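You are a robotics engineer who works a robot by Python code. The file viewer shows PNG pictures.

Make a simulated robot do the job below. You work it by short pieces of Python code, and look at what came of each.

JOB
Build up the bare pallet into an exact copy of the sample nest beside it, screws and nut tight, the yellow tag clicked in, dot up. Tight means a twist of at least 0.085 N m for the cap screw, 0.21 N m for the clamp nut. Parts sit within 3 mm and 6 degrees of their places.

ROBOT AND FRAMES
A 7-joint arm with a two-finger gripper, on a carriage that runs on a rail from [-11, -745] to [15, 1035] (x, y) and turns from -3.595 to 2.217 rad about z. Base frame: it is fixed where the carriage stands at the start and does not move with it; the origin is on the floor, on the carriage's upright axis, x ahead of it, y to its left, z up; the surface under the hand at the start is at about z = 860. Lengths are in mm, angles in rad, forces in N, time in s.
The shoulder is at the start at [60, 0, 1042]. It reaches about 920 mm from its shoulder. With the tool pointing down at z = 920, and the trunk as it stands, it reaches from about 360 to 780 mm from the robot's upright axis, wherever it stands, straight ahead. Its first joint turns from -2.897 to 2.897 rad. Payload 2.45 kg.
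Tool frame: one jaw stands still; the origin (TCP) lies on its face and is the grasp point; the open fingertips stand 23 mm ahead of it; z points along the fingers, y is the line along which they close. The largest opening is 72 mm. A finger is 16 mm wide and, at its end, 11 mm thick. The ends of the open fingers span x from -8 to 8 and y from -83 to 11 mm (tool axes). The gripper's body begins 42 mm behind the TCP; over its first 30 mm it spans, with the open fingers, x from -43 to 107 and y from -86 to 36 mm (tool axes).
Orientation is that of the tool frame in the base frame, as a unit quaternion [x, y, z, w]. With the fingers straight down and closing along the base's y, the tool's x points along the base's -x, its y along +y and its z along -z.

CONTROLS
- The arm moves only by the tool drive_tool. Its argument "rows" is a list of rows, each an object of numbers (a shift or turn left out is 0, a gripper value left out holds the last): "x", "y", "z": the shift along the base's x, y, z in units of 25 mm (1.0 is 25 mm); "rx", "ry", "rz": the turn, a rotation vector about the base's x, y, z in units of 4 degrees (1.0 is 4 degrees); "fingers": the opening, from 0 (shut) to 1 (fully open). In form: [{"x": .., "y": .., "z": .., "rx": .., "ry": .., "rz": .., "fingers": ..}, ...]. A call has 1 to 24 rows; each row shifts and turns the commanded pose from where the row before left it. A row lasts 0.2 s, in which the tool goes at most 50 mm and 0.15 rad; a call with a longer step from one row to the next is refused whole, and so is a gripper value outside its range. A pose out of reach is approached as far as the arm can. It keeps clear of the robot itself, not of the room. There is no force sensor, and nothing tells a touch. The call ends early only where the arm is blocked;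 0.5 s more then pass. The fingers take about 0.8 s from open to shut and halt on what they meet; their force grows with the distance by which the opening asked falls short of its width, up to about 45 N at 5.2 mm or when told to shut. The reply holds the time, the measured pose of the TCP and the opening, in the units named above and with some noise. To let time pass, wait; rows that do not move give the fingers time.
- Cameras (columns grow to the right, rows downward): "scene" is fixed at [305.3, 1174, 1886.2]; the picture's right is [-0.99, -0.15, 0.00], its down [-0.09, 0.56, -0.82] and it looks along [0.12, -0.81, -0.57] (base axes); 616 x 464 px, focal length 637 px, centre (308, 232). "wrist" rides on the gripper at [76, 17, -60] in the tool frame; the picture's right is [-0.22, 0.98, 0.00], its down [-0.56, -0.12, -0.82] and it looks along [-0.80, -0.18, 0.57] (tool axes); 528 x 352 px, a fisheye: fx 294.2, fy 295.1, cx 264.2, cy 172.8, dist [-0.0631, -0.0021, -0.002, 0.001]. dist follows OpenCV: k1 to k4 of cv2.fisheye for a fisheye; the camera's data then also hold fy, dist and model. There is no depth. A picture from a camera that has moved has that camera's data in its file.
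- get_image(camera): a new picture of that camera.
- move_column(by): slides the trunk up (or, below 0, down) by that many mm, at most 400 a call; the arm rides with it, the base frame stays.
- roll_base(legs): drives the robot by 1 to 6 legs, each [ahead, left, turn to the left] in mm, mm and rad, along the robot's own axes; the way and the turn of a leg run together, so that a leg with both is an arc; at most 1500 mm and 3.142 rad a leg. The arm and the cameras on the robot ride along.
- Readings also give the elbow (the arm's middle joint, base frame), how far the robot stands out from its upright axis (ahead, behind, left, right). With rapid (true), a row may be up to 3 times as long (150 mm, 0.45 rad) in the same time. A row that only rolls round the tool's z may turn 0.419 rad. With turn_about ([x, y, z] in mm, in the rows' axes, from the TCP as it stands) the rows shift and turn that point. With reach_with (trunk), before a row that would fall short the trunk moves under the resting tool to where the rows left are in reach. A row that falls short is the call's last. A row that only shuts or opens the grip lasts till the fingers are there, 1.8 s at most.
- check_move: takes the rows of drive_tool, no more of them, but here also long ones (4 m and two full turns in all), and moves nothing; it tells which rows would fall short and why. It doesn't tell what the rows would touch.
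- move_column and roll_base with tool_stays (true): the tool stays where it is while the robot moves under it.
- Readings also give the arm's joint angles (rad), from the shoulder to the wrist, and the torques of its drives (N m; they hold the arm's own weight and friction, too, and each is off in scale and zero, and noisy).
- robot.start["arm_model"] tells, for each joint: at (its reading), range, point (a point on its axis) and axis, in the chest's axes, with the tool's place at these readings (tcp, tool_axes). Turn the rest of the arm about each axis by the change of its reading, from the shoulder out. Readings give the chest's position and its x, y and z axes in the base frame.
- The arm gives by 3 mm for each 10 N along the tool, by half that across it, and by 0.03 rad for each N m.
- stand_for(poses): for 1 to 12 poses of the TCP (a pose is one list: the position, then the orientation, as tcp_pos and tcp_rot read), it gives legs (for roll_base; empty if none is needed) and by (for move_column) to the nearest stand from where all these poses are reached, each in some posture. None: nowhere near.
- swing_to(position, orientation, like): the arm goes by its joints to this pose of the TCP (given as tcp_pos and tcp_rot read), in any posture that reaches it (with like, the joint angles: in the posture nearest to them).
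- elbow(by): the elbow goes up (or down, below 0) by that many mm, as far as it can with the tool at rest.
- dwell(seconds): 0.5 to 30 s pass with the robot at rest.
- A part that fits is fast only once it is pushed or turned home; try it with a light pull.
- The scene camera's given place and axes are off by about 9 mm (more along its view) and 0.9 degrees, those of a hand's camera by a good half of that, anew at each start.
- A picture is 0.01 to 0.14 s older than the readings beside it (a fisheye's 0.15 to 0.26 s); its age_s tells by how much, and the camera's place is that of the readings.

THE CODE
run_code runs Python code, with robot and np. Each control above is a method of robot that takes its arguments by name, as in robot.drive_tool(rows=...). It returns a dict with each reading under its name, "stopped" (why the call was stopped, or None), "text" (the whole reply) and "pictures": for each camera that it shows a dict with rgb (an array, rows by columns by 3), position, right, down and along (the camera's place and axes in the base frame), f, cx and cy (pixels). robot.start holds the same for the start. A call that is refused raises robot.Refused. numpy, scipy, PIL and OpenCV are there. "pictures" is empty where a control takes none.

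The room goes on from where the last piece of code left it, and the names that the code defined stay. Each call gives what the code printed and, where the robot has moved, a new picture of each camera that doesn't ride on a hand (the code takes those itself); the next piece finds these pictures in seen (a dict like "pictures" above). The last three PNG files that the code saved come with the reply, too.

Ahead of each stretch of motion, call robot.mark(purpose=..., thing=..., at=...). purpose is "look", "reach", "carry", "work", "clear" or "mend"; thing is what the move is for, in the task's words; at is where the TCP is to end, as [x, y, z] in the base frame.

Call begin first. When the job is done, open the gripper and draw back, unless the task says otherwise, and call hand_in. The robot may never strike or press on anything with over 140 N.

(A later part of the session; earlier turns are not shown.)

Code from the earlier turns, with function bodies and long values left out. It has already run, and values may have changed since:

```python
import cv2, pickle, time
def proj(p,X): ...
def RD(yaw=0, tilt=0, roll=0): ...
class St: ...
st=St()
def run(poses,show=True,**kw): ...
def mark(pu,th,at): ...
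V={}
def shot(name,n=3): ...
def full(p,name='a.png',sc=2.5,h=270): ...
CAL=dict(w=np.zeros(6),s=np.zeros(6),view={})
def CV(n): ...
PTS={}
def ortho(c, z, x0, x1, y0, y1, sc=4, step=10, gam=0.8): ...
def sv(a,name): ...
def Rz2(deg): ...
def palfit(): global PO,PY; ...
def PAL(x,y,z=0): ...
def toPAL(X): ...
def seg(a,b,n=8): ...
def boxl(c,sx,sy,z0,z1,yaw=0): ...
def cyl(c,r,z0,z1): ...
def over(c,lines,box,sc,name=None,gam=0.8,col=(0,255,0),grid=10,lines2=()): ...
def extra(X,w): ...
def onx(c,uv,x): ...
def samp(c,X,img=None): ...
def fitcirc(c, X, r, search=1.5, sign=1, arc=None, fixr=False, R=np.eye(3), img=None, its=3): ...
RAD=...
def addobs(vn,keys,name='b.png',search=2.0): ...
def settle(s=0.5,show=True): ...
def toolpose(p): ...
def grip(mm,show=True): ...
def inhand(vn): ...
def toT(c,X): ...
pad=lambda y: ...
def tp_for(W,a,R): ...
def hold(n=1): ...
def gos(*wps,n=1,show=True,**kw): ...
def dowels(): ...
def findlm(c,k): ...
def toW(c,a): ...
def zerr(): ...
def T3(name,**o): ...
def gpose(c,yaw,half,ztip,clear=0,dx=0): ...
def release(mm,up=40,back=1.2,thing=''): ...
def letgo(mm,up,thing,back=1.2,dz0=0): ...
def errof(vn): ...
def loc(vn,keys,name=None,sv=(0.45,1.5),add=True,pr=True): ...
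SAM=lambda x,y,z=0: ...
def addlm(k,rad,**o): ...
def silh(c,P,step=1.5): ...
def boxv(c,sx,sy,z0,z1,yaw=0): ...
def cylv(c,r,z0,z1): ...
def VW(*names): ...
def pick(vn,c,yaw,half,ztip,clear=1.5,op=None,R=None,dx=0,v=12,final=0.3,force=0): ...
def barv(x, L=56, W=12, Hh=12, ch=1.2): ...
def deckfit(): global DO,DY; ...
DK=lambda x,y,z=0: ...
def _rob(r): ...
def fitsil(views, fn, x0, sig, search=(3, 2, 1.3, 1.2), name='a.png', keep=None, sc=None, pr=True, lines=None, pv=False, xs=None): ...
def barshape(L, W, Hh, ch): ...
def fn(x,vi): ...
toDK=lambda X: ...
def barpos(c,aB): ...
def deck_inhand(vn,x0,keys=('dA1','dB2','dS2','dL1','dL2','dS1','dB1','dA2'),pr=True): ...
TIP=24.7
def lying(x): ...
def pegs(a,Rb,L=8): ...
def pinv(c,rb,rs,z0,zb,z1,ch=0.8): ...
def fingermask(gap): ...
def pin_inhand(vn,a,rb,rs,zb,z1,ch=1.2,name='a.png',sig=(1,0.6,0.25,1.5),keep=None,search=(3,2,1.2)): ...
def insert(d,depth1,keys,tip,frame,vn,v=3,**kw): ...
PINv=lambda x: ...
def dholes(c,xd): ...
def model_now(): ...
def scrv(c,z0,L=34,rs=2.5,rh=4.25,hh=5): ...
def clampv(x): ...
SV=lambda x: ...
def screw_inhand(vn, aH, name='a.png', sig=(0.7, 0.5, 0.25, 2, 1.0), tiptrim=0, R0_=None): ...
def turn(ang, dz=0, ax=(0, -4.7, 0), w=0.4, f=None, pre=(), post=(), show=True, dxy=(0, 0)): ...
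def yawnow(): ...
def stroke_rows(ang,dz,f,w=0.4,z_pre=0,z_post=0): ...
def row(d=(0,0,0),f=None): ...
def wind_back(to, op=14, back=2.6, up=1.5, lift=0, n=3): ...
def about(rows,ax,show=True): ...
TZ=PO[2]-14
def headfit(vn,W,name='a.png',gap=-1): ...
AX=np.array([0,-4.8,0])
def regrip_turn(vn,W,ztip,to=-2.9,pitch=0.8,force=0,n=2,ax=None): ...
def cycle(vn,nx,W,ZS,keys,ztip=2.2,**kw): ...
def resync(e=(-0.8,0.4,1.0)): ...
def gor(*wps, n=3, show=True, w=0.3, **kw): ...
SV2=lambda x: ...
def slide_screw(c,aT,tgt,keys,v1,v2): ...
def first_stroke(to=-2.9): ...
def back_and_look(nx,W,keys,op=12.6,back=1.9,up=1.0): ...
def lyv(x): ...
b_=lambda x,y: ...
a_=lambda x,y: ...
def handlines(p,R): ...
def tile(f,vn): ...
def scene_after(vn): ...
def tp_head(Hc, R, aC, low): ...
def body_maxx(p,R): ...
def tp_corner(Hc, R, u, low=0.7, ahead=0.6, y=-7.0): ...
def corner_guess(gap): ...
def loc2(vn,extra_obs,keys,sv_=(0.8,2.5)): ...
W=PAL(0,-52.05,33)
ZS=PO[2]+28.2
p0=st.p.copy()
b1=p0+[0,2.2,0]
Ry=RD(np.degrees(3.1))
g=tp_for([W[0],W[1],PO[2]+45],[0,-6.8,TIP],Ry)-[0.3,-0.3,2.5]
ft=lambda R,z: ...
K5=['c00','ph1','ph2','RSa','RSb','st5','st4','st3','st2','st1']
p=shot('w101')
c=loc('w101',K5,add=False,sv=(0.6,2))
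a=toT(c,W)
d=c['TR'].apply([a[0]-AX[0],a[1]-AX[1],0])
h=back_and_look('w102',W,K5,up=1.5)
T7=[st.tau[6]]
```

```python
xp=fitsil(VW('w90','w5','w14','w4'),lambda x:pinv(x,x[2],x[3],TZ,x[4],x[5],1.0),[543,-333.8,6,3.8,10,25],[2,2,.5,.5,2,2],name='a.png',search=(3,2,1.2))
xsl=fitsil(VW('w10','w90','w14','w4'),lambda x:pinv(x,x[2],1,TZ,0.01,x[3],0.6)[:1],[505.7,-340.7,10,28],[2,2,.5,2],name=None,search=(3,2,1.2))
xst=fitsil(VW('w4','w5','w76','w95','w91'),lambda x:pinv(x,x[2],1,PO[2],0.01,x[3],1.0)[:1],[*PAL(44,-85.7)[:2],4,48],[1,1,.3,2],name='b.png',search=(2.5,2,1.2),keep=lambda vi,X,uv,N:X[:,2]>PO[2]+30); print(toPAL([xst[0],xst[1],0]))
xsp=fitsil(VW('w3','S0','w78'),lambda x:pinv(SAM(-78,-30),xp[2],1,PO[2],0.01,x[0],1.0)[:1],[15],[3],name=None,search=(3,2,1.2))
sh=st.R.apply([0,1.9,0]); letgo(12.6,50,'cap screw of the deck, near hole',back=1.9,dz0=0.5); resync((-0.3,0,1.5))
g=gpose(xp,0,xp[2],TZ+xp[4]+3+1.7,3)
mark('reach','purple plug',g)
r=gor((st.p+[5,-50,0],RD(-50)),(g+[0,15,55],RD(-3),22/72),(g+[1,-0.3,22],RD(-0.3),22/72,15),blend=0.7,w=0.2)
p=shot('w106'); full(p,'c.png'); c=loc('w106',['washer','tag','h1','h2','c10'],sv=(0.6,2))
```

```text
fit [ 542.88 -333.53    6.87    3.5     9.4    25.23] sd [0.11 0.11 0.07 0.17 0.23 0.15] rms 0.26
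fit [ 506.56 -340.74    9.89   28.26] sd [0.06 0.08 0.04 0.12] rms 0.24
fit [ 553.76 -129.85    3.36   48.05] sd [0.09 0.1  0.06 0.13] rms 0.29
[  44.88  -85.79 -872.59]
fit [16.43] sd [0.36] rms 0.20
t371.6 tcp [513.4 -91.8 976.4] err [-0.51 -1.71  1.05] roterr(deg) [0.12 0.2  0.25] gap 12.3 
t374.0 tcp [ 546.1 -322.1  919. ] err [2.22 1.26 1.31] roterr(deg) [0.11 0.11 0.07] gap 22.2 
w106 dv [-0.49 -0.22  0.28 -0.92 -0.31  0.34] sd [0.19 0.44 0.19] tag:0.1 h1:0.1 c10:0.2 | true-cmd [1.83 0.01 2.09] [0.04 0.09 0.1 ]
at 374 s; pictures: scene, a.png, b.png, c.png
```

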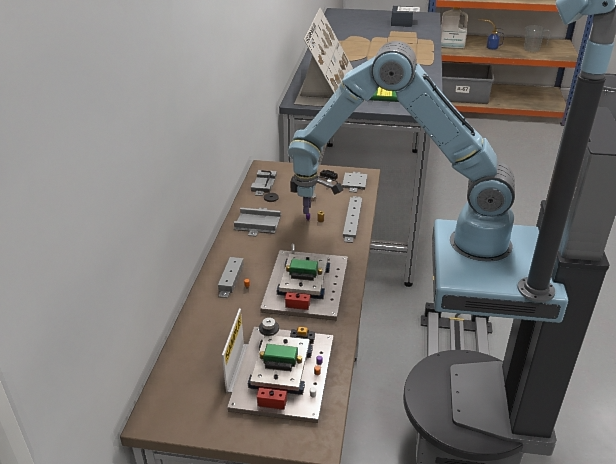

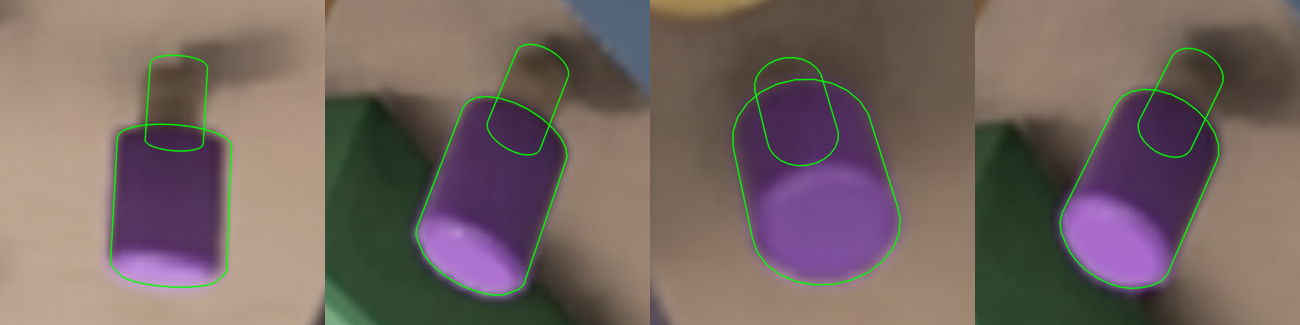

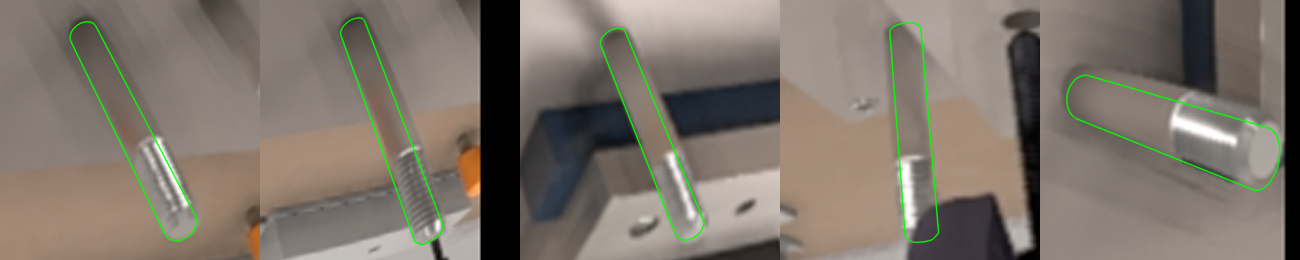

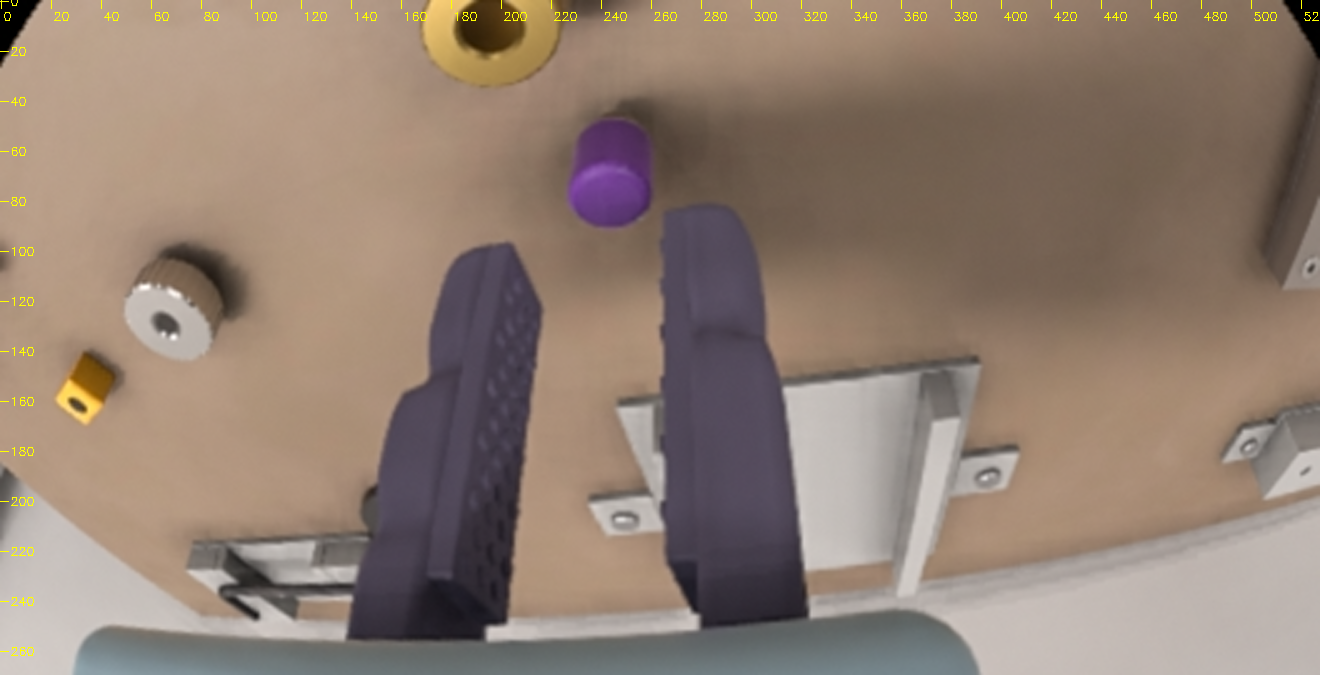

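```python
import inspect
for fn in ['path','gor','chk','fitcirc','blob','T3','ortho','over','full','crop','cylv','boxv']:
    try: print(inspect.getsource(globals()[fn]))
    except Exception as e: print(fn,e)
full(V['w106'],'a.png')
```

```text
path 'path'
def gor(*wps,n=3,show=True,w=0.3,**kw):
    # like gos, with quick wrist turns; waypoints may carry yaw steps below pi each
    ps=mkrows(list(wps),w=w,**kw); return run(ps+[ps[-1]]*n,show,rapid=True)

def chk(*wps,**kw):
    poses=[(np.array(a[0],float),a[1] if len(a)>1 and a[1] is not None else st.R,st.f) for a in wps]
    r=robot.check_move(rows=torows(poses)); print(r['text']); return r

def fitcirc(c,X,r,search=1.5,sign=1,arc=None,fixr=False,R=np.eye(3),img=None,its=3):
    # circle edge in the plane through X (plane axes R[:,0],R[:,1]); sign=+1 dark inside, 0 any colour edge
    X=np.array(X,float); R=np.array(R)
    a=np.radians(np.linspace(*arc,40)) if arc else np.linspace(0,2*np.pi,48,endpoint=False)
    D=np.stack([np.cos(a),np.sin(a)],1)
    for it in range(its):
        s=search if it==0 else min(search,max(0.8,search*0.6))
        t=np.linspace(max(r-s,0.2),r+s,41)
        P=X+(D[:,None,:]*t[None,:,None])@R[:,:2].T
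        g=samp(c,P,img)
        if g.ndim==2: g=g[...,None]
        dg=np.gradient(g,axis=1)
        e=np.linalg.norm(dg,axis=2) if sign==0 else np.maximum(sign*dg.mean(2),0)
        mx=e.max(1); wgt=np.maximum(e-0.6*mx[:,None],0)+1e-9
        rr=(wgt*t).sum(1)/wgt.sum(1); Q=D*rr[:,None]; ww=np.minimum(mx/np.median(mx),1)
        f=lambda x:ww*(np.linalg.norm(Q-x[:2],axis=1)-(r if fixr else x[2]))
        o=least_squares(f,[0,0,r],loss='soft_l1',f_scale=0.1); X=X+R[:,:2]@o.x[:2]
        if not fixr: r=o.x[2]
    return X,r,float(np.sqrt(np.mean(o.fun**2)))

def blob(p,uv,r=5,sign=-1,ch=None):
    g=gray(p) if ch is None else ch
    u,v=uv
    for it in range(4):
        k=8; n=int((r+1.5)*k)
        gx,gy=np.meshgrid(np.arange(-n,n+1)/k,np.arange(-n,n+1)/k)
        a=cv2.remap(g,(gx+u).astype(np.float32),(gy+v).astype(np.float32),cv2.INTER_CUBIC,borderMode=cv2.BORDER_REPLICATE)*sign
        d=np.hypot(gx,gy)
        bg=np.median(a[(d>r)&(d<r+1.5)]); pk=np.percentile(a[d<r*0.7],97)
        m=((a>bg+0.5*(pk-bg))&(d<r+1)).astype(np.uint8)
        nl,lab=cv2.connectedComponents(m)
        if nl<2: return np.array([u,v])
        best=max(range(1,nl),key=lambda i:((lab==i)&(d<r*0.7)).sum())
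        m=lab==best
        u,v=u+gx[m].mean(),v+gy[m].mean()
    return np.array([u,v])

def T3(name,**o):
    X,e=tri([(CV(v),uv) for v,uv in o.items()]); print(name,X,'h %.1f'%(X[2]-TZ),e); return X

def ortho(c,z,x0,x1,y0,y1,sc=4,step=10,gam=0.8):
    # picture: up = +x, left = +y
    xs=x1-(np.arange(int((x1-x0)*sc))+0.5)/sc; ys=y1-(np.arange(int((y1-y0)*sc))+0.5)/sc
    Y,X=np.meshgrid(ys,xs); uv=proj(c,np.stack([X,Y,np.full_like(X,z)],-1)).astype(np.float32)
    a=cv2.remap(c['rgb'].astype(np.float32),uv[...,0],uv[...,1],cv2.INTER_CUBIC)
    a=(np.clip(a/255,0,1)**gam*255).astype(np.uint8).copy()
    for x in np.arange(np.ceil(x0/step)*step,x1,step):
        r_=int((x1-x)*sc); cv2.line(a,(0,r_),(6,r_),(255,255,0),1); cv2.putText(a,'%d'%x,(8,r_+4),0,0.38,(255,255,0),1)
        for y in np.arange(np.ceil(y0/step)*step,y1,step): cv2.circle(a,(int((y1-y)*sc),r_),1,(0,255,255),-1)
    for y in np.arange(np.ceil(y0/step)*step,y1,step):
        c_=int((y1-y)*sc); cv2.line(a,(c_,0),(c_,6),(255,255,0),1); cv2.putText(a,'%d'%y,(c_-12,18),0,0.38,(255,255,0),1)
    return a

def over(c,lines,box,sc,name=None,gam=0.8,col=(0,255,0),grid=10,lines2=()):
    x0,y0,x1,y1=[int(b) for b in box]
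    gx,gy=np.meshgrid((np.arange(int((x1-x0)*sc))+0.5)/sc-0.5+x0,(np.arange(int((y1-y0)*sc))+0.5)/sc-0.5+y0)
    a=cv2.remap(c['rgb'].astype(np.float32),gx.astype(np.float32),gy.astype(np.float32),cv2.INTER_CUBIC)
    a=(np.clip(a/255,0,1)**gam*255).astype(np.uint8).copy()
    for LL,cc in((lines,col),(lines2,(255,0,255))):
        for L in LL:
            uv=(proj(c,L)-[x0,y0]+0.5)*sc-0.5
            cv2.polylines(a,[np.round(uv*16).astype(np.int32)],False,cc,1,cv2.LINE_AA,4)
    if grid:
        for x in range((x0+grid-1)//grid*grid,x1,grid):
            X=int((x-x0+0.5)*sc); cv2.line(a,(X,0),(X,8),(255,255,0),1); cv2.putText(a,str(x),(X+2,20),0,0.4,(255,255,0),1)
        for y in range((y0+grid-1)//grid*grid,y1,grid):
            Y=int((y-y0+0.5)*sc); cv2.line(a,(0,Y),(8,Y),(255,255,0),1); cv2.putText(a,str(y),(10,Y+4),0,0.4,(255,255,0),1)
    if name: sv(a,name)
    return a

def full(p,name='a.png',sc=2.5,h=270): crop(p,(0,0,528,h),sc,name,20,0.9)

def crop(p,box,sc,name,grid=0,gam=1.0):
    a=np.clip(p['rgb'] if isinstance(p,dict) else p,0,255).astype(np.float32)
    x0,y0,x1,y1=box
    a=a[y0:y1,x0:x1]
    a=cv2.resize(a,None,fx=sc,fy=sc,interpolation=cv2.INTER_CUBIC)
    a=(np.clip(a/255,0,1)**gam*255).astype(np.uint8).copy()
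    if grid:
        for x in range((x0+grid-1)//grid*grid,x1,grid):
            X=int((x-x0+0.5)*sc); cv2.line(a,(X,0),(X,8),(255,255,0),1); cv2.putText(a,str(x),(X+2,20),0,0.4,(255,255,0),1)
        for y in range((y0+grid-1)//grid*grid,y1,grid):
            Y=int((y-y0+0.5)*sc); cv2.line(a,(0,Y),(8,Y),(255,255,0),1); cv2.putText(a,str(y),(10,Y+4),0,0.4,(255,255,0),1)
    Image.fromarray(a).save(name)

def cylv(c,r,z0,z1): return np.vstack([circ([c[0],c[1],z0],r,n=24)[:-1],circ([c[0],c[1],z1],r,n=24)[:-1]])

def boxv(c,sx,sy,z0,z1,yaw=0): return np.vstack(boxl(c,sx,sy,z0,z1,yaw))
at 374 s; pictures: a.png
```

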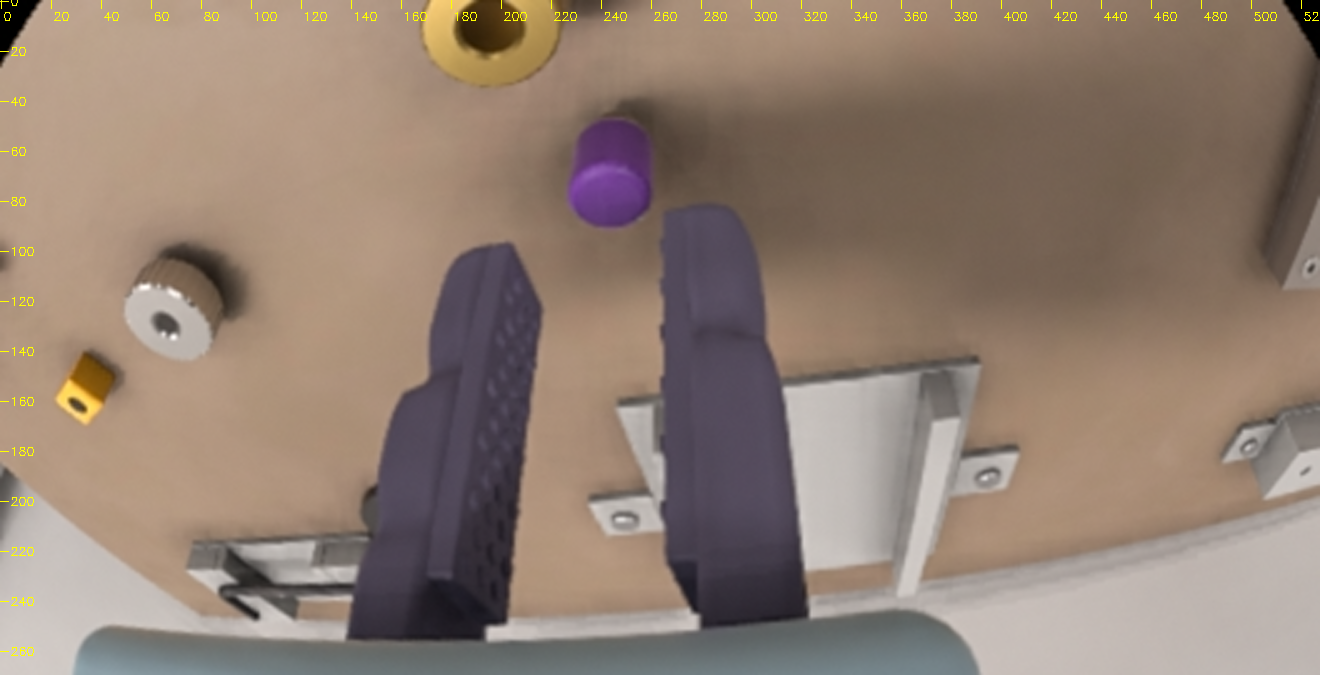

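```python
print(list(V.keys())[-20:])
print(errof('w106'), CV('w106')['Tp'])
for k in V:
    if k[0]=='w' and k in CAL['view']:
        c=CV(k); u=proj(c,np.array([xp[0],xp[1],TZ+15]))
        if 10<u[0]<518 and 10<u[1]<260: print(k,u.round(),np.linalg.norm(c['position']-[xp[0],xp[1],TZ+15]).round(),end='; ')
fnp=lambda x:pinv(x[:2],x[2],x[3],TZ,x[4],x[5],ch=1.0)
x1=fitsil(VW('w106'),fnp,xp,[2,2,0.2,0.2,0.5,0.5],search=(4,3,2,1.2))
```

```text
['w87', 'w88', 'w89', 'w90', 'w91', 'w92', 'w93', 'w94', 'w95', 'w96', 'w97', 'w98', 'w99', 'w100', 'w101', 'w102', 'w103', 'w104', 'w105', 'w106']
[1.83 0.01 2.09] [ 545.72 -323.35  919.78]
w0 [269.  87.] 403.0; w1 [ 77. 167.] 394.0; w4 [ 79. 134.] 183.0; w5 [ 64. 177.] 167.0; w6 [ 65. 177.] 166.0; w10 [150. 122.] 142.0; w11 [137. 156.] 127.0; w12 [ 21. 170.] 307.0; w13 [ 11. 197.] 297.0; w14 [321.  71.] 182.0; w29 [452.  62.] 192.0; w30 [471.  57.] 173.0; w31 [474.  60.] 174.0; w32 [486.  20.] 159.0; w33 [495.  34.] 156.0; w58 [ 12. 150.] 385.0; w69 [491. 223.] 444.0; w90 [156. 198.] 206.0; w91 [ 73. 205.] 181.0; w92 [ 53. 206.] 171.0; w93 [ 55. 209.] 170.0; w95 [ 19. 110.] 308.0; w96 [ 19. 114.] 310.0; w97 [ 19. 111.] 309.0; w98 [ 20. 114.] 306.0; w99 [ 19. 133.] 303.0; w106 [244.  66.] 129.0; fit [ 542.95 -333.18    6.8     3.44    9.41   24.98] sd [0.25 0.12 0.09 0.17 0.43 0.37] rms 0.20
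at 374 s; pictures: a.png
```

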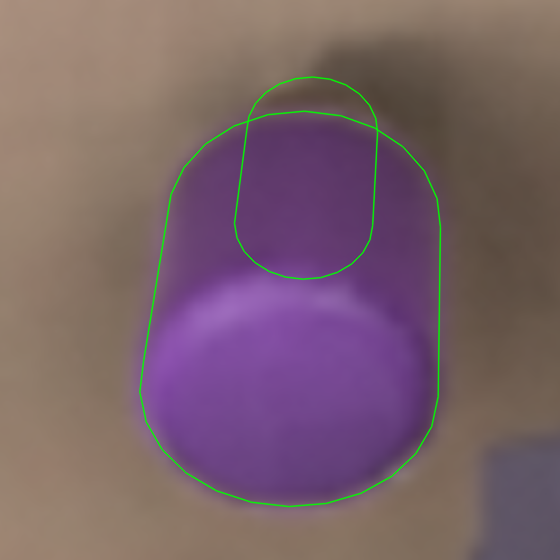

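```python
x2=fitsil(VW('w106','w11','w10','w31','w93'),fnp,x1,[2,2,0.3,0.5,1,1],search=(3,2,1.2))
print(PTS['ph2'],RAD['ph2'],toPAL(PTS['ph2']),PTS['ph3'],PTS['ph5'])
```

```text
fit [ 542.99 -333.44    6.81    3.8     9.13   25.1 ] sd [0.07 0.08 0.06 0.11 0.21 0.12] rms 0.25
[431.73 -72.07 872.59] 4.1 [-77.99 -29.82  -0.  ] [432.12 -42.11 872.59] [433.01  17.92 872.59]
at 374 s; pictures: a.png
```

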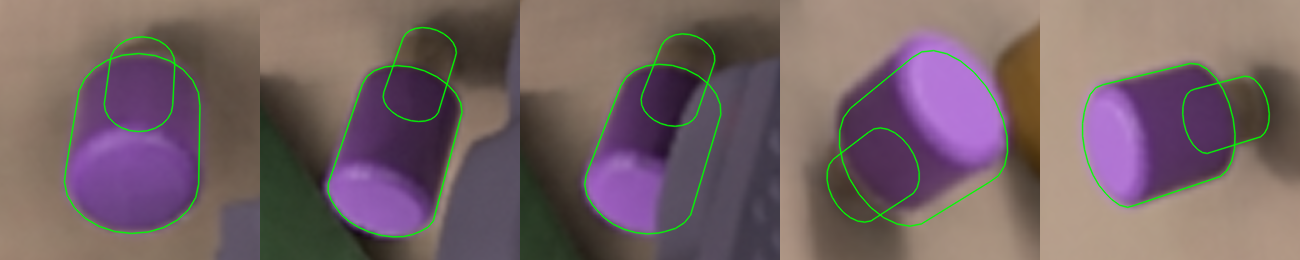

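```python
xp=np.r_[x1[:2],6.8,3.8,9.2,25.1]
pick('w106',xp[:2],0,6.8,TZ+xp[4]+3+1.7)
shot('w107'); full(V['w107'],'a.png'); print(st.gap)
```

```text
t376.1 tcp [ 541.2 -325.4  894.8] err [0.08 0.09 1.4 ] roterr(deg) [0.   0.23 0.3 ] gap 11.8 
11.8
at 376 s; pictures: scene, a.png
```

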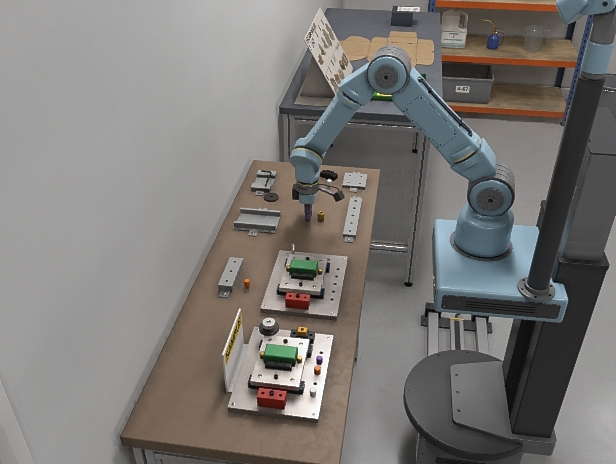

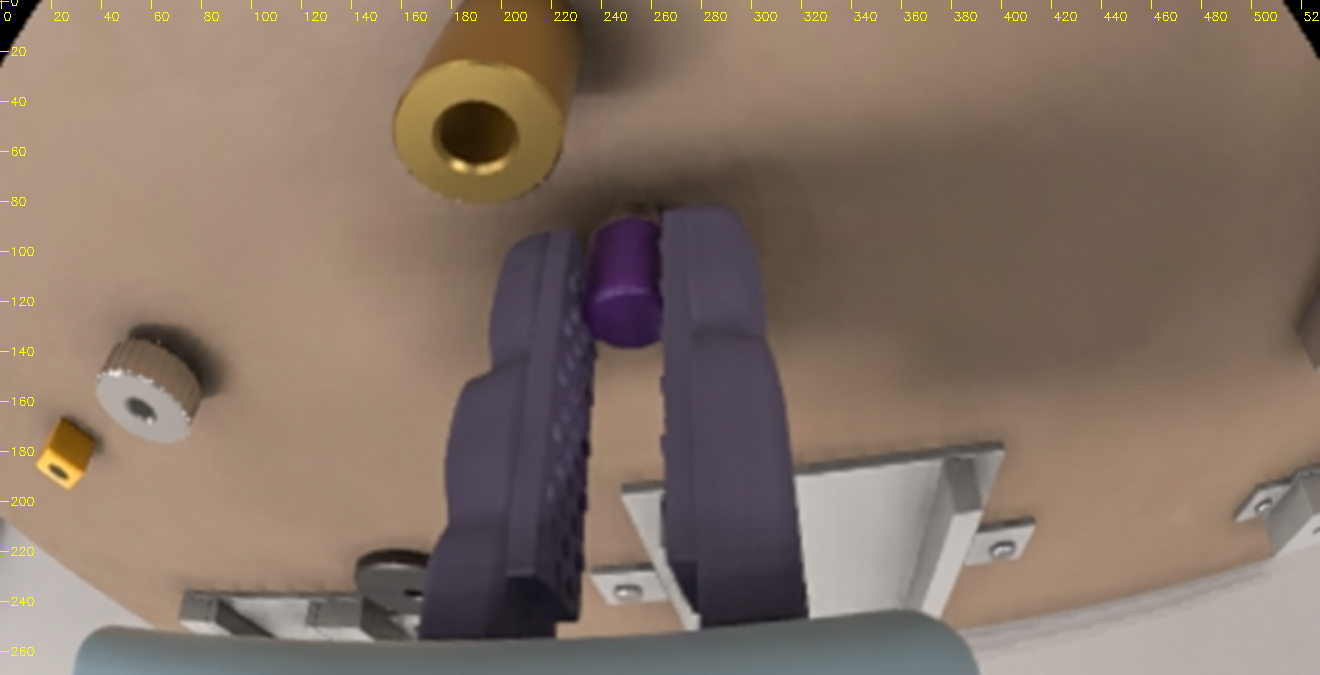

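```python
print([k for k in PTS])
c=loc('w107',['st1','st2','st3','st4','st5','tag','washer','q1','q2','q3','q4'],add=False)
a0=toT(c,np.array([xp[0],xp[1],TZ])); print('a0',a0)
a1,lean=pin_inhand('w107',[a0[0],-st.gap/2-0.8,a0[2]],6.8,3.8,9.2,25.1,ch=1.0); print(a1,lean)
```

```text
['ph1', 'ph2', 'ph3', 'ph4', 'ph5', 'th1', 'th2', 'th3', 'c11', 's00', 's10', 'st5', 'st4', 'st3', 'reda', 'redm', 'redb', 'r2m', 'r2b', 'dA2', 'dS2', 'dB2', 'dL1', 'dA1', 'db12', 'stag', 'sph1', 'sreda', 'sredb', 'h1', 'h2', 'st1', 'st2', 'r2a', 'r1a', 'tag', 'q1', 'q2', 'q3', 'q4', 'r1m', 'r1b', 'c10', 'Reda', 'Redm', 'Redb', 'R2m', 'washer', 'db21', 'db11', 'db22', 'dL2', 'hold_a', 'dS1', 'dB1', 'DS2', 'DS1', 'RS', 'RSa', 'RSb', 'c01', 'h3', 'c00']
w107 dv [ 0.58  0.15  0.14 -0.26 -0.15  1.14] sd [0.39 0.43 0.31] tag:0.1 | true-cmd [ 0.7  -0.5   1.46] [-0.01  0.18  0.39]
a0 [-1.2  -7.19 36.27]
fit [-1.2  -6.88 36.33 -2.25] sd [0.26 0.14 0.23 0.79] rms 0.27
[-1.88 -6.88 36.32] -2.250577648836025
at 376 s; pictures: a.png
```

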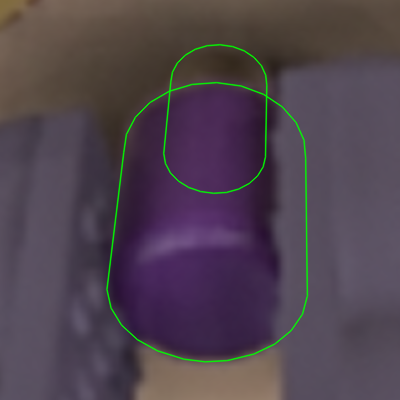

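```python
tipP=np.array([-1.35,-6.85,36.3])
R=RD(0); W=PTS['ph2']+[0,0,7]
tp=tp_for(W,tipP,R)-[0.7,-0.3,1.3]
mark('carry','purple plug',tp-[0,0,16])
p0=st.p.copy()
gos((p0+[0,0,25],R,None,14),(p0+[-12,28,60],R),(tp+[6,-30,40],R),(tp+[0,0,15],R,None,14),(tp,R),n=3)
shot('w108'); KP=['ph1','ph2','ph3','ph4','ph5','c00','c01','c10','c11','RSa','RSb']
c=loc('w108',KP,'b.png',add=False); print(toPAL(toW(c,tipP))); full(V['w108'])
```

```text
t379.4 tcp [431.8 -63.4 915.2] err [2.12 1.52 0.61] roterr(deg) [0.   0.23 0.23] gap 11.8 
w108 dv [ 0.06 -0.05  0.38  0.28 -1.9   1.42] sd [0.1  0.08 0.11] ph1:0.1 ph2:0.2 ph3:0.1 ph4:0.1 ph5:0.2 c00:0.5 c11:2.4 RSa:0.1 RSb:0.6 | true-cmd [2.13 1.51 1.61] [0.08 0.08 0.31]
[-76.6  -27.93   7.29]
at 379 s; pictures: scene, b.png, a.png
```

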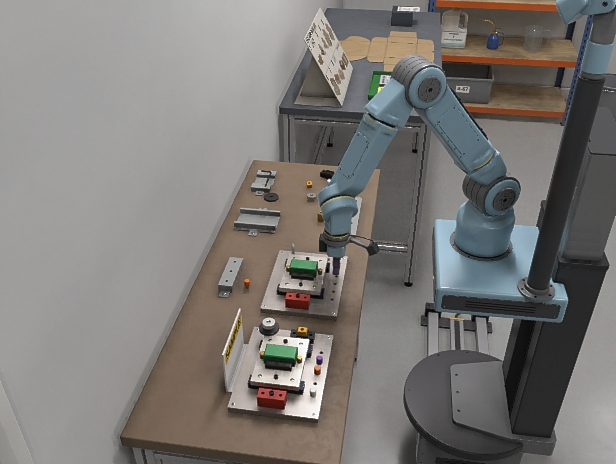

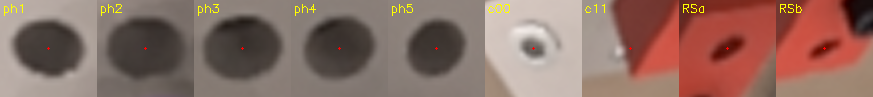

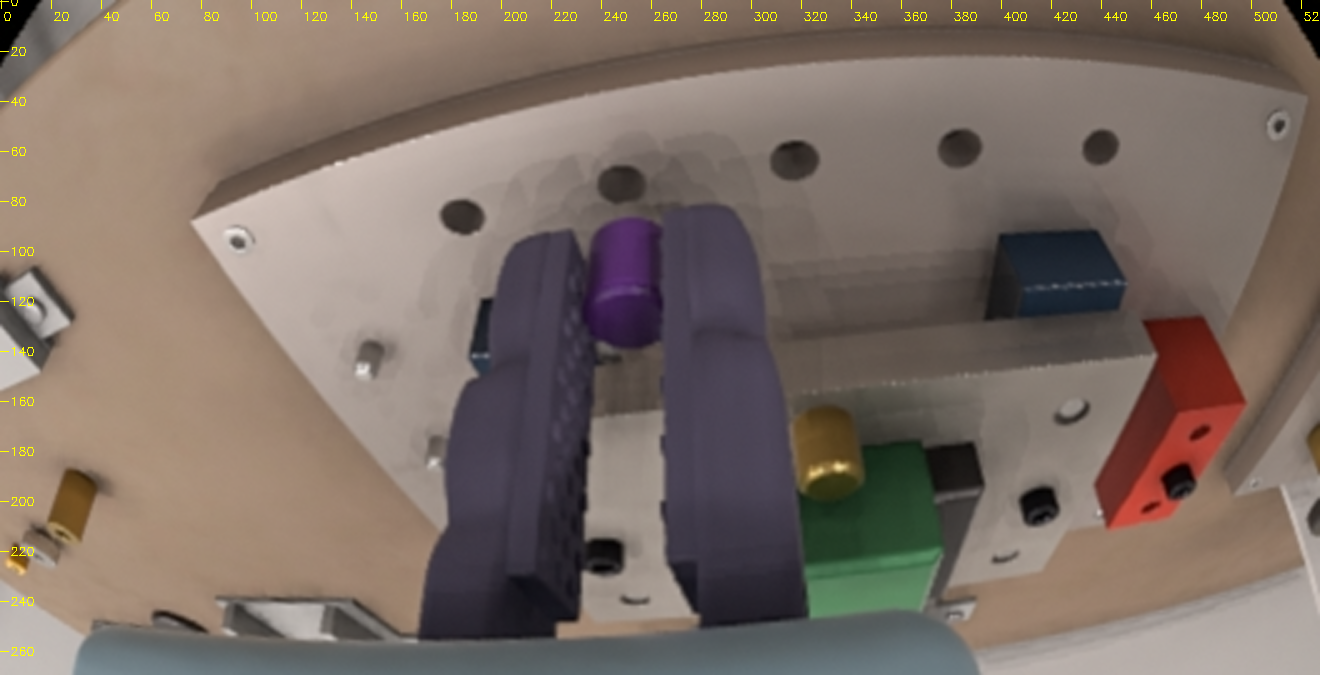

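```python
d=PTS['ph2'][:2]-toW(c,tipP)[:2]; print(d)
KP=['ph1','ph2','ph3','ph4','ph5','c00','c01','c10','RSa','RSb']
c,b=insert(d,11,KP,tipP,toPAL,'w109'); full(V['w109']); print(st.tau)
```

```text
[-1.41 -1.87]
t381.3 tcp [430.2 -64.7 906.3] err [1.94 2.09 2.71] roterr(deg) [0.   0.23 0.23] gap 11.8 
w109 dv [-0.91 -0.64 -0.2   0.84 -2.32  0.38] sd [0.12 0.09 0.14] ph3:0.2 ph4:0.2 ph5:0.2 c00:0.0 c01:1.7 RSa:0.1 RSb:0.5 | true-cmd [1.46 0.97 2.75] [0.06 0.13 0.32]
tip at [-78.68 -30.38  -2.57]
[  0.38 -18.65   0.82  -5.05   0.03   0.14   0.03]
at 381 s; pictures: scene, a.png
```

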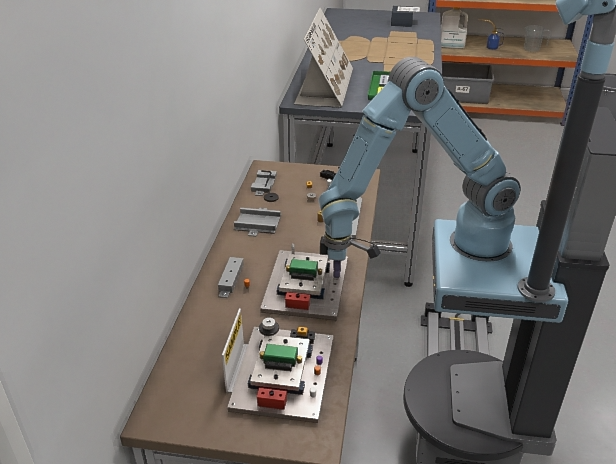

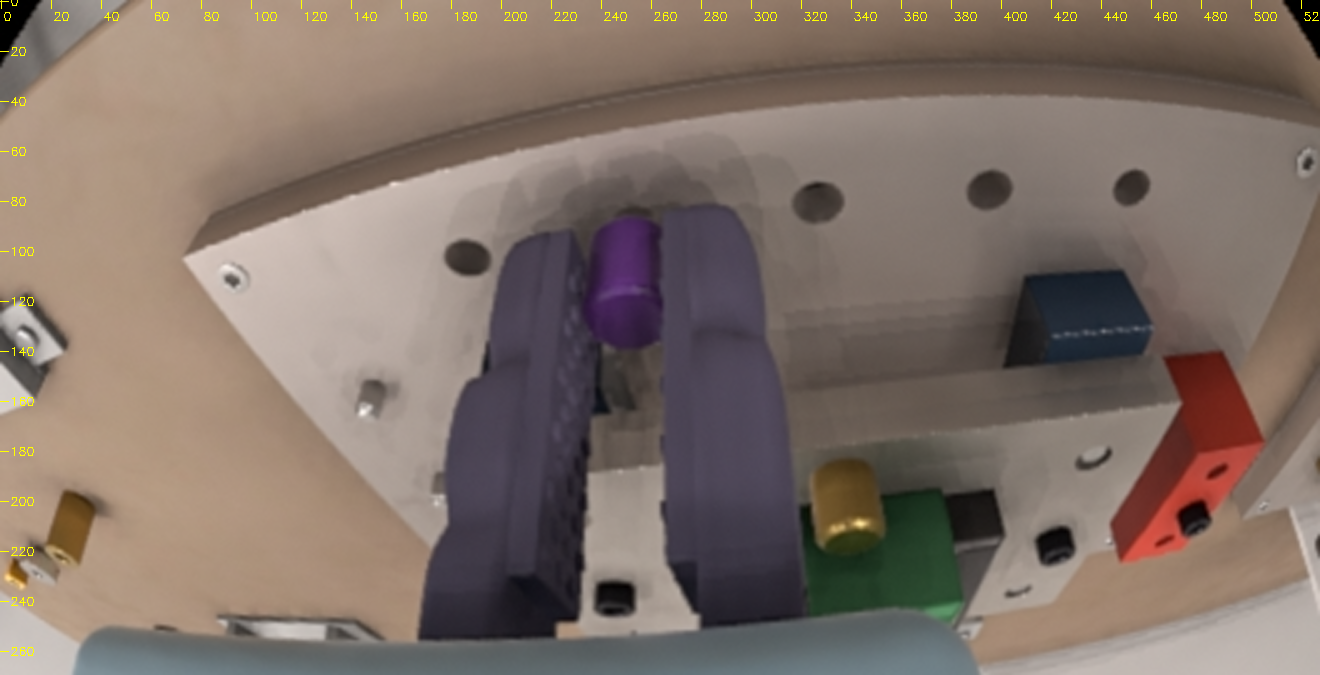

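```python
mark('work','purple plug',st.p+[0,0,-9])
gos((st.p+[0.3,0.2,-9.5],None),v=3,n=3)
shot('w110'); c=loc('w110',KP,add=False); print(toPAL(toW(c,tipP)),st.tau); full(V['w110'])
```

```text
t383.0 tcp [430.8 -65.6 900.5] err [2.24 0.99 6.41] roterr(deg) [-0.11  0.    0.23] gap 11.8 
w110 dv [-0.64  0.08 -0.46  0.44 -1.4   0.47] sd [0.11 0.08 0.13] ph3:0.2 ph4:0.1 ph5:0.2 c00:0.1 c01:0.5 RSa:0.0 RSb:0.4 | true-cmd [1.12 0.9  6.15] [-0.07 -0.13  0.29]
[-78.56 -30.33  -8.64] [ -0.08 -12.8    0.78  -1.68   0.1    0.3    0.03]
at 383 s; pictures: scene, a.png
```

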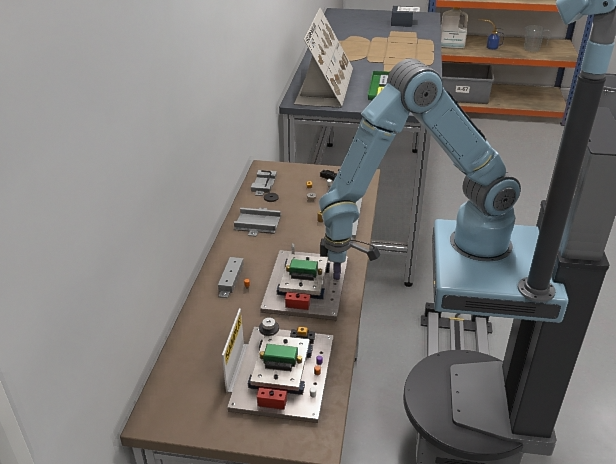

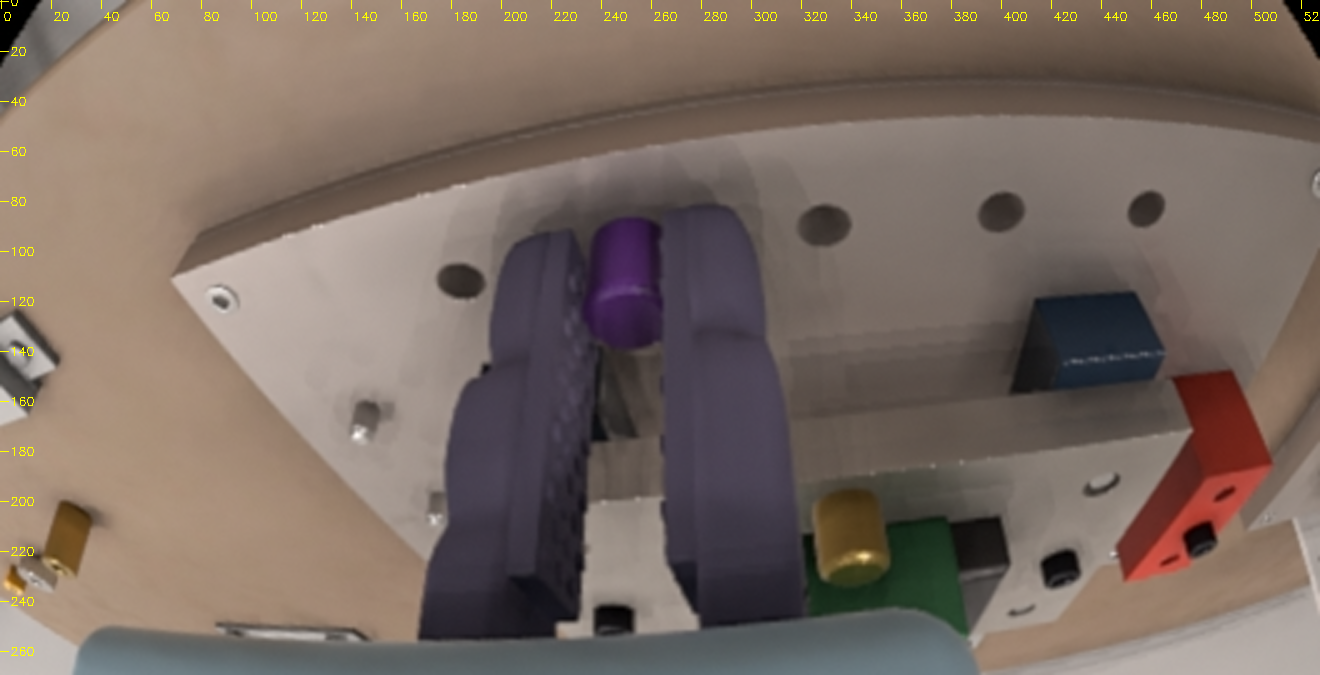

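```python
def seers(X,maxd=260,minv=0):
    out=[]
    for k in V:
        if k[0]=='w' and k in CAL['view']:
            c=CV(k); u=proj(c,np.array(X,float)); d=np.linalg.norm(c['position']-X)
            if 8<u[0]<520 and 8<u[1]<255 and d<maxd and np.dot(np.array(X)-c['position'],c['along'])>0:
                m=fingermask(V[k]['gap'])
                if m[int(u[1]),int(u[0])]==0: out.append((round(d),k))
    return sorted(out)
def gallery(X,names,hw=25,name='a.png',S=215,cols=6,lines=()):
    t=[]
    for k in names:
        c=CV(k); u=proj(c,np.array(X,float)); d=np.linalg.norm(c['position']-X); h=max(int(hw*294/d),8)
        a=cv2.resize(over(c,lines,(int(u[0])-h,int(u[1])-h,int(u[0])+h,int(u[1])+h),S/(2*h),grid=0),(S,S)); cv2.putText(a,k,(3,14),0,0.5,(255,255,0),1); t.append(a)
    while len(t)%cols: t.append(np.zeros_like(t[0]))
    sv(np.vstack([np.hstack(t[i:i+cols]) for i in range(0,len(t),cols)]),name)
Xo=np.array([651,-11.9,TZ+14]); s=seers(Xo,330); print(s)
gallery(Xo,[k for _,k in s][:24],45)
```

```text
[(221, 'w60'), (227, 'w59'), (236, 'w13'), (249, 'w12'), (252, 'w63'), (254, 'w62'), (259, 'w61'), (269, 'w99'), (274, 'w96'), (274, 'w98'), (275, 'w95'), (275, 'w97'), (290, 'w77'), (291, 'w4'), (298, 'w76'), (312, 'w108')]
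at 383 s; pictures: a.png
```

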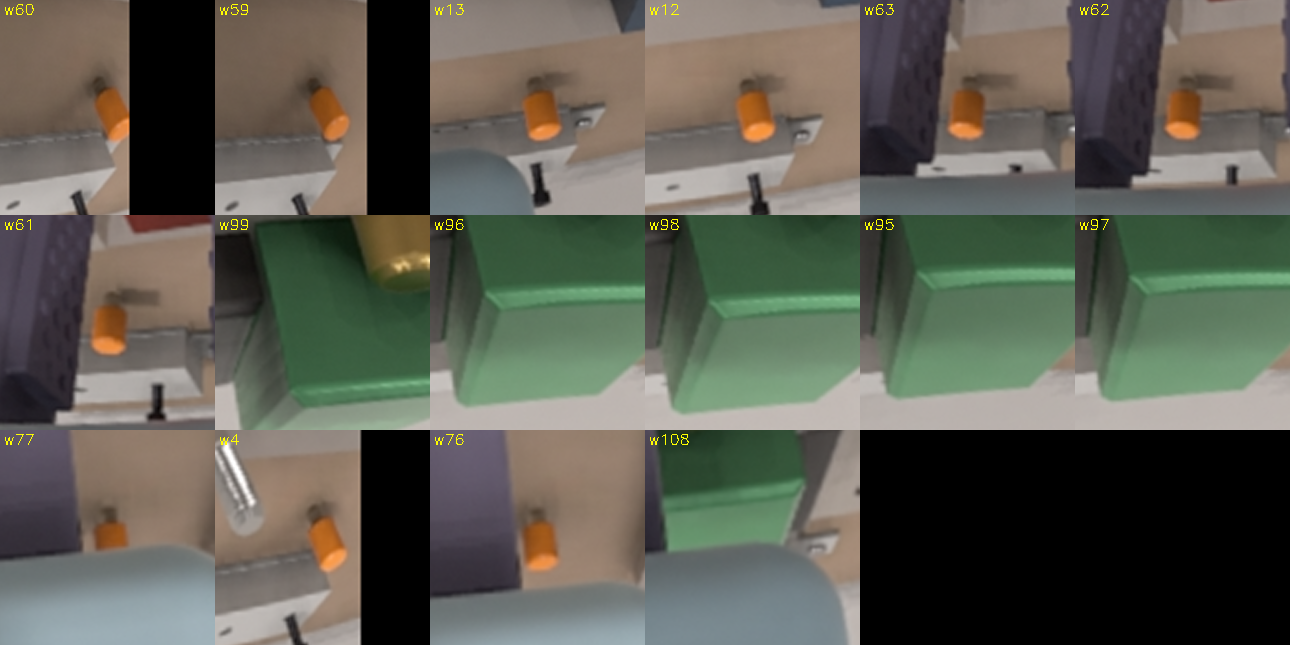

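```python
xo=fitsil(VW('w59','w13','w12','w63','w61','w4','w76'),fnp,[651,-11.9,6.8,3.8,9.2,25.1],[3,3,0.1,0.1,0.3,0.3],search=(3,2,1.2))
print(PTS['h1'],PTS['h2'],PTS['h3'],PTS['c10'],PTS['c11'],PTS['c00'],PTS['c01'])
sv(np.hstack([ortho(CV('w59'),TZ,590,760,-120,60,sc=3),ortho(CV('w61'),TZ,590,760,-120,60,sc=3)]),'b.png')
```

```text
fit [650.61 -11.74   6.79   3.73   9.28  25.28] sd [0.14 0.11 0.07 0.09 0.24 0.12] rms 0.22
[699.12 -86.55 880.68] [699.7  -46.57 880.69] [700.29  -6.6  880.7 ] [ 586.27 -153.82  873.52] [589.49  64.5  873.65] [ 420.54 -151.3   873.39] [434.67  66.89 873.89]
at 383 s; pictures: a.png, b.png
```

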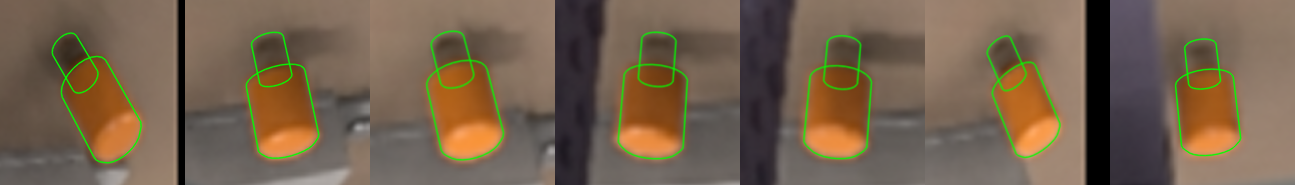

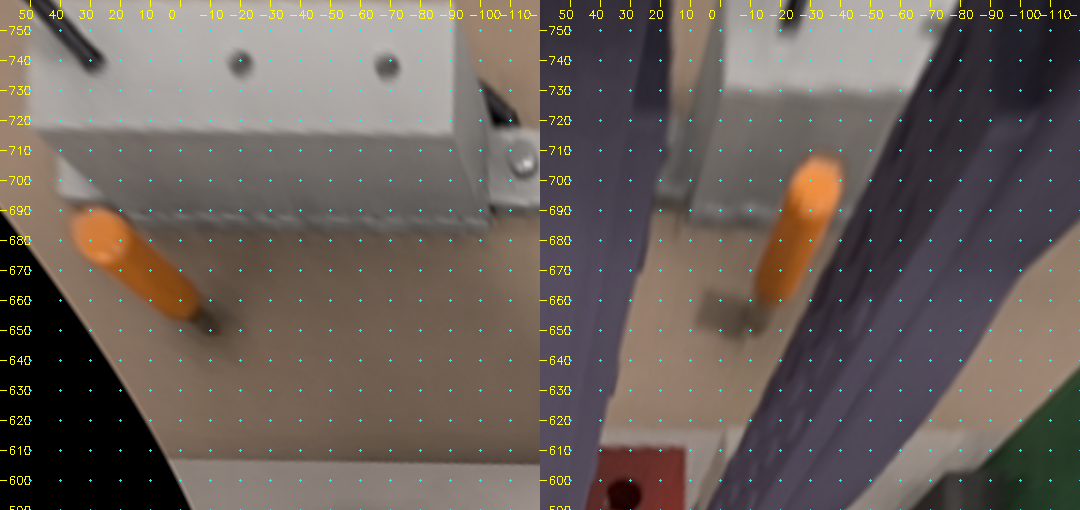

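```python
letgo(22,30,'purple plug',dz0=3.5)
YO=-50; R=RD(YO)
hov=gpose(xo[:2],YO,6.8,TZ+25.1+12,3.0)-[1.2,0.5,1.5]
mark('reach','orange plug',gpose(xo[:2],YO,6.8,TZ+13.9,0.3))
p0=st.p.copy()
gos(([p0[0]+15,p0[1]+4,968],RD(-8)),([hov[0]-35,hov[1]-8,968],RD(-45)),(hov+[0,0,18],R,None,14),(hov,R),n=3)
shot('w111'); c=loc('w111',['h1','h2','h3','c10','c11','RSa','RSb','st1','st2','st3','st4','st5'],'b.png',add=False); full(V['w111'])
```

```text
t384.7 tcp [430.2 -64.4 928.4] err [1.64 0.99 0.81] roterr(deg) [-0.11  0.    0.23] gap 21.9 
t387.6 tcp [657.2  -5.9 918.1] err [-0.18 -0.34  0.91] roterr(deg) [-0.01  0.26  0.31] gap 21.9 
w111 dv [ 0.62 -0.34  0.09 -0.18 -0.55  0.6 ] sd [0.25 0.18 0.26] h3:0.0 c10:0.3 st1:0.2 st2:0.2 st3:0.1 st4:0.1 | true-cmd [ 1.15 -0.15  0.43] [-0.    0.33  0.32]
at 388 s; pictures: scene, b.png, a.png
```

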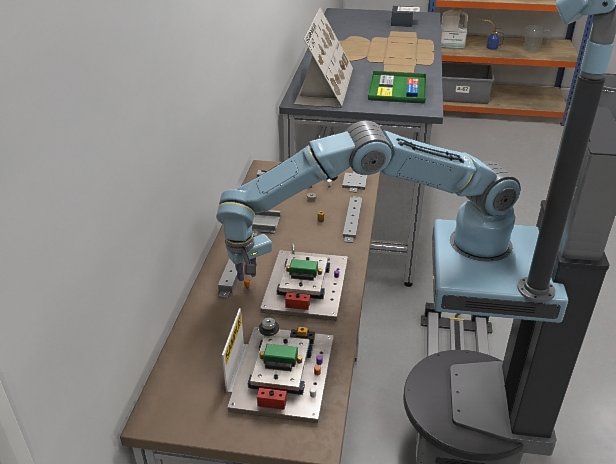

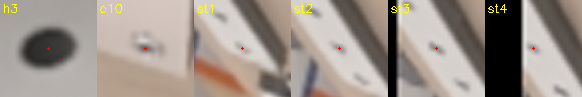

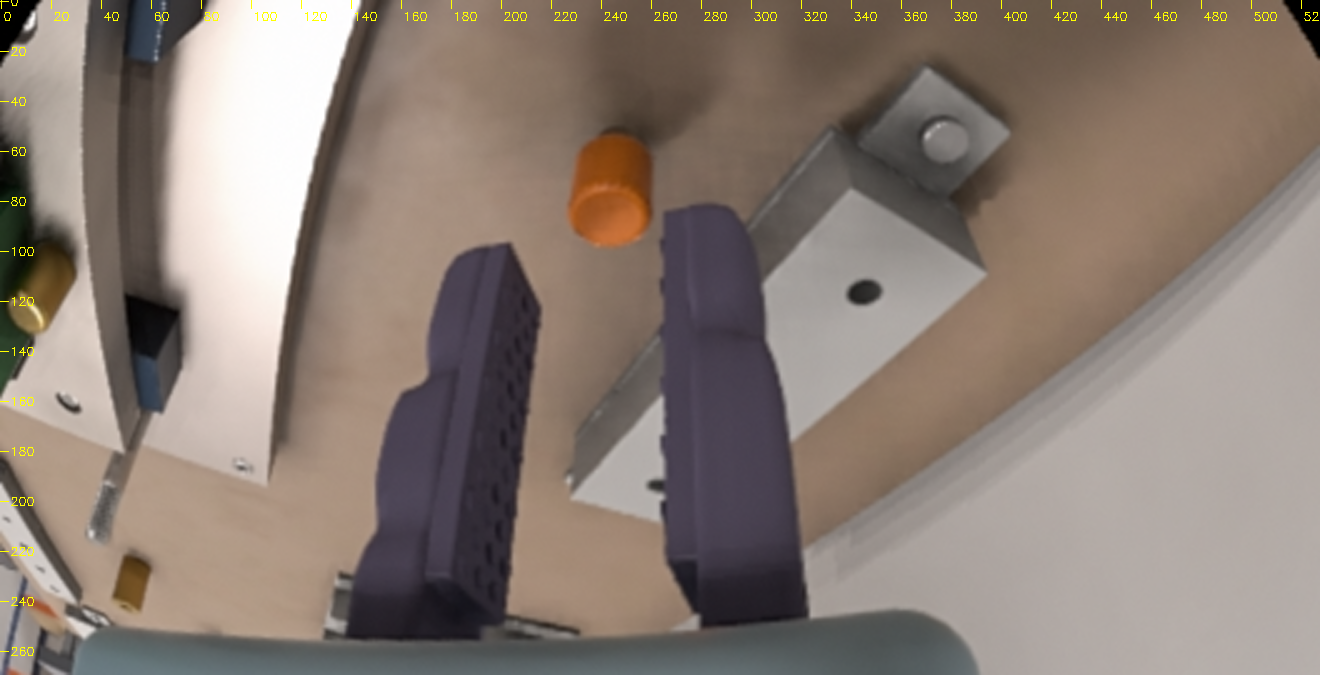

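```python
xo1=fitsil(VW('w111'),fnp,[xo[0],xo[1],6.8,3.8,9.2,25.1],[2,2,0.1,0.1,0.3,0.3],search=(4,3,2,1.2)); print(toT(CV('w111'),np.r_[xo1[:2],TZ]))
```

```text
fit [650.23 -12.11   6.83   3.77   9.16  25.06] sd [0.09 0.19 0.06 0.1  0.27 0.25] rms 0.21
[  0.27 -10.22  59.08]
at 388 s; pictures: a.png
```

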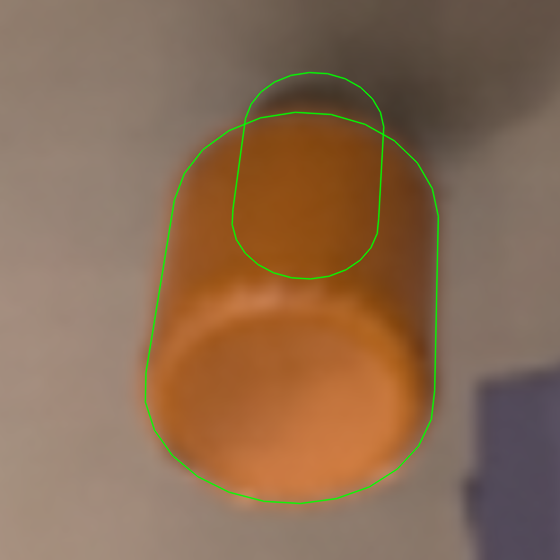

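```python
pick('w111',xo1[:2],YO,6.8,TZ+9.2+3+1.7)
shot('w112'); c=loc('w112',['h1','h2','h3','c10','c11','RSa','RSb','st1','st2','st3','st4','st5'],add=False)
a0=toT(c,np.r_[xo1[:2],TZ]); print('a0',a0)
a1,lean=pin_inhand('w112',[a0[0],-st.gap/2-0.9,a0[2]],6.8,3.8,9.2,25.1,ch=1.0,name='b.png'); print(a1,lean); full(V['w112'])
```

```text
t389.7 tcp [656.5  -6.5 894.2] err [ 1.52  0.52 -0.86] roterr(deg) [0.1  0.21 0.06] gap 12.4 
w112 dv [ 0.14 -0.71 -0.09  1.35 -1.1  -0.63] sd [0.26 0.2  0.24] h3:0.1 c10:0.5 st3:0.1 | true-cmd [ 1.69 -0.41  0.4 ] [0.12 0.17 0.  ]
a0 [ 0.39 -7.91 36.88]
fit [-0.29 -7.35 36.86 -1.88] sd [0.26 0.12 0.23 0.81] rms 0.26
[-0.85 -7.35 36.85] -1.8803071773298312
at 390 s; pictures: scene, b.png, a.png
```

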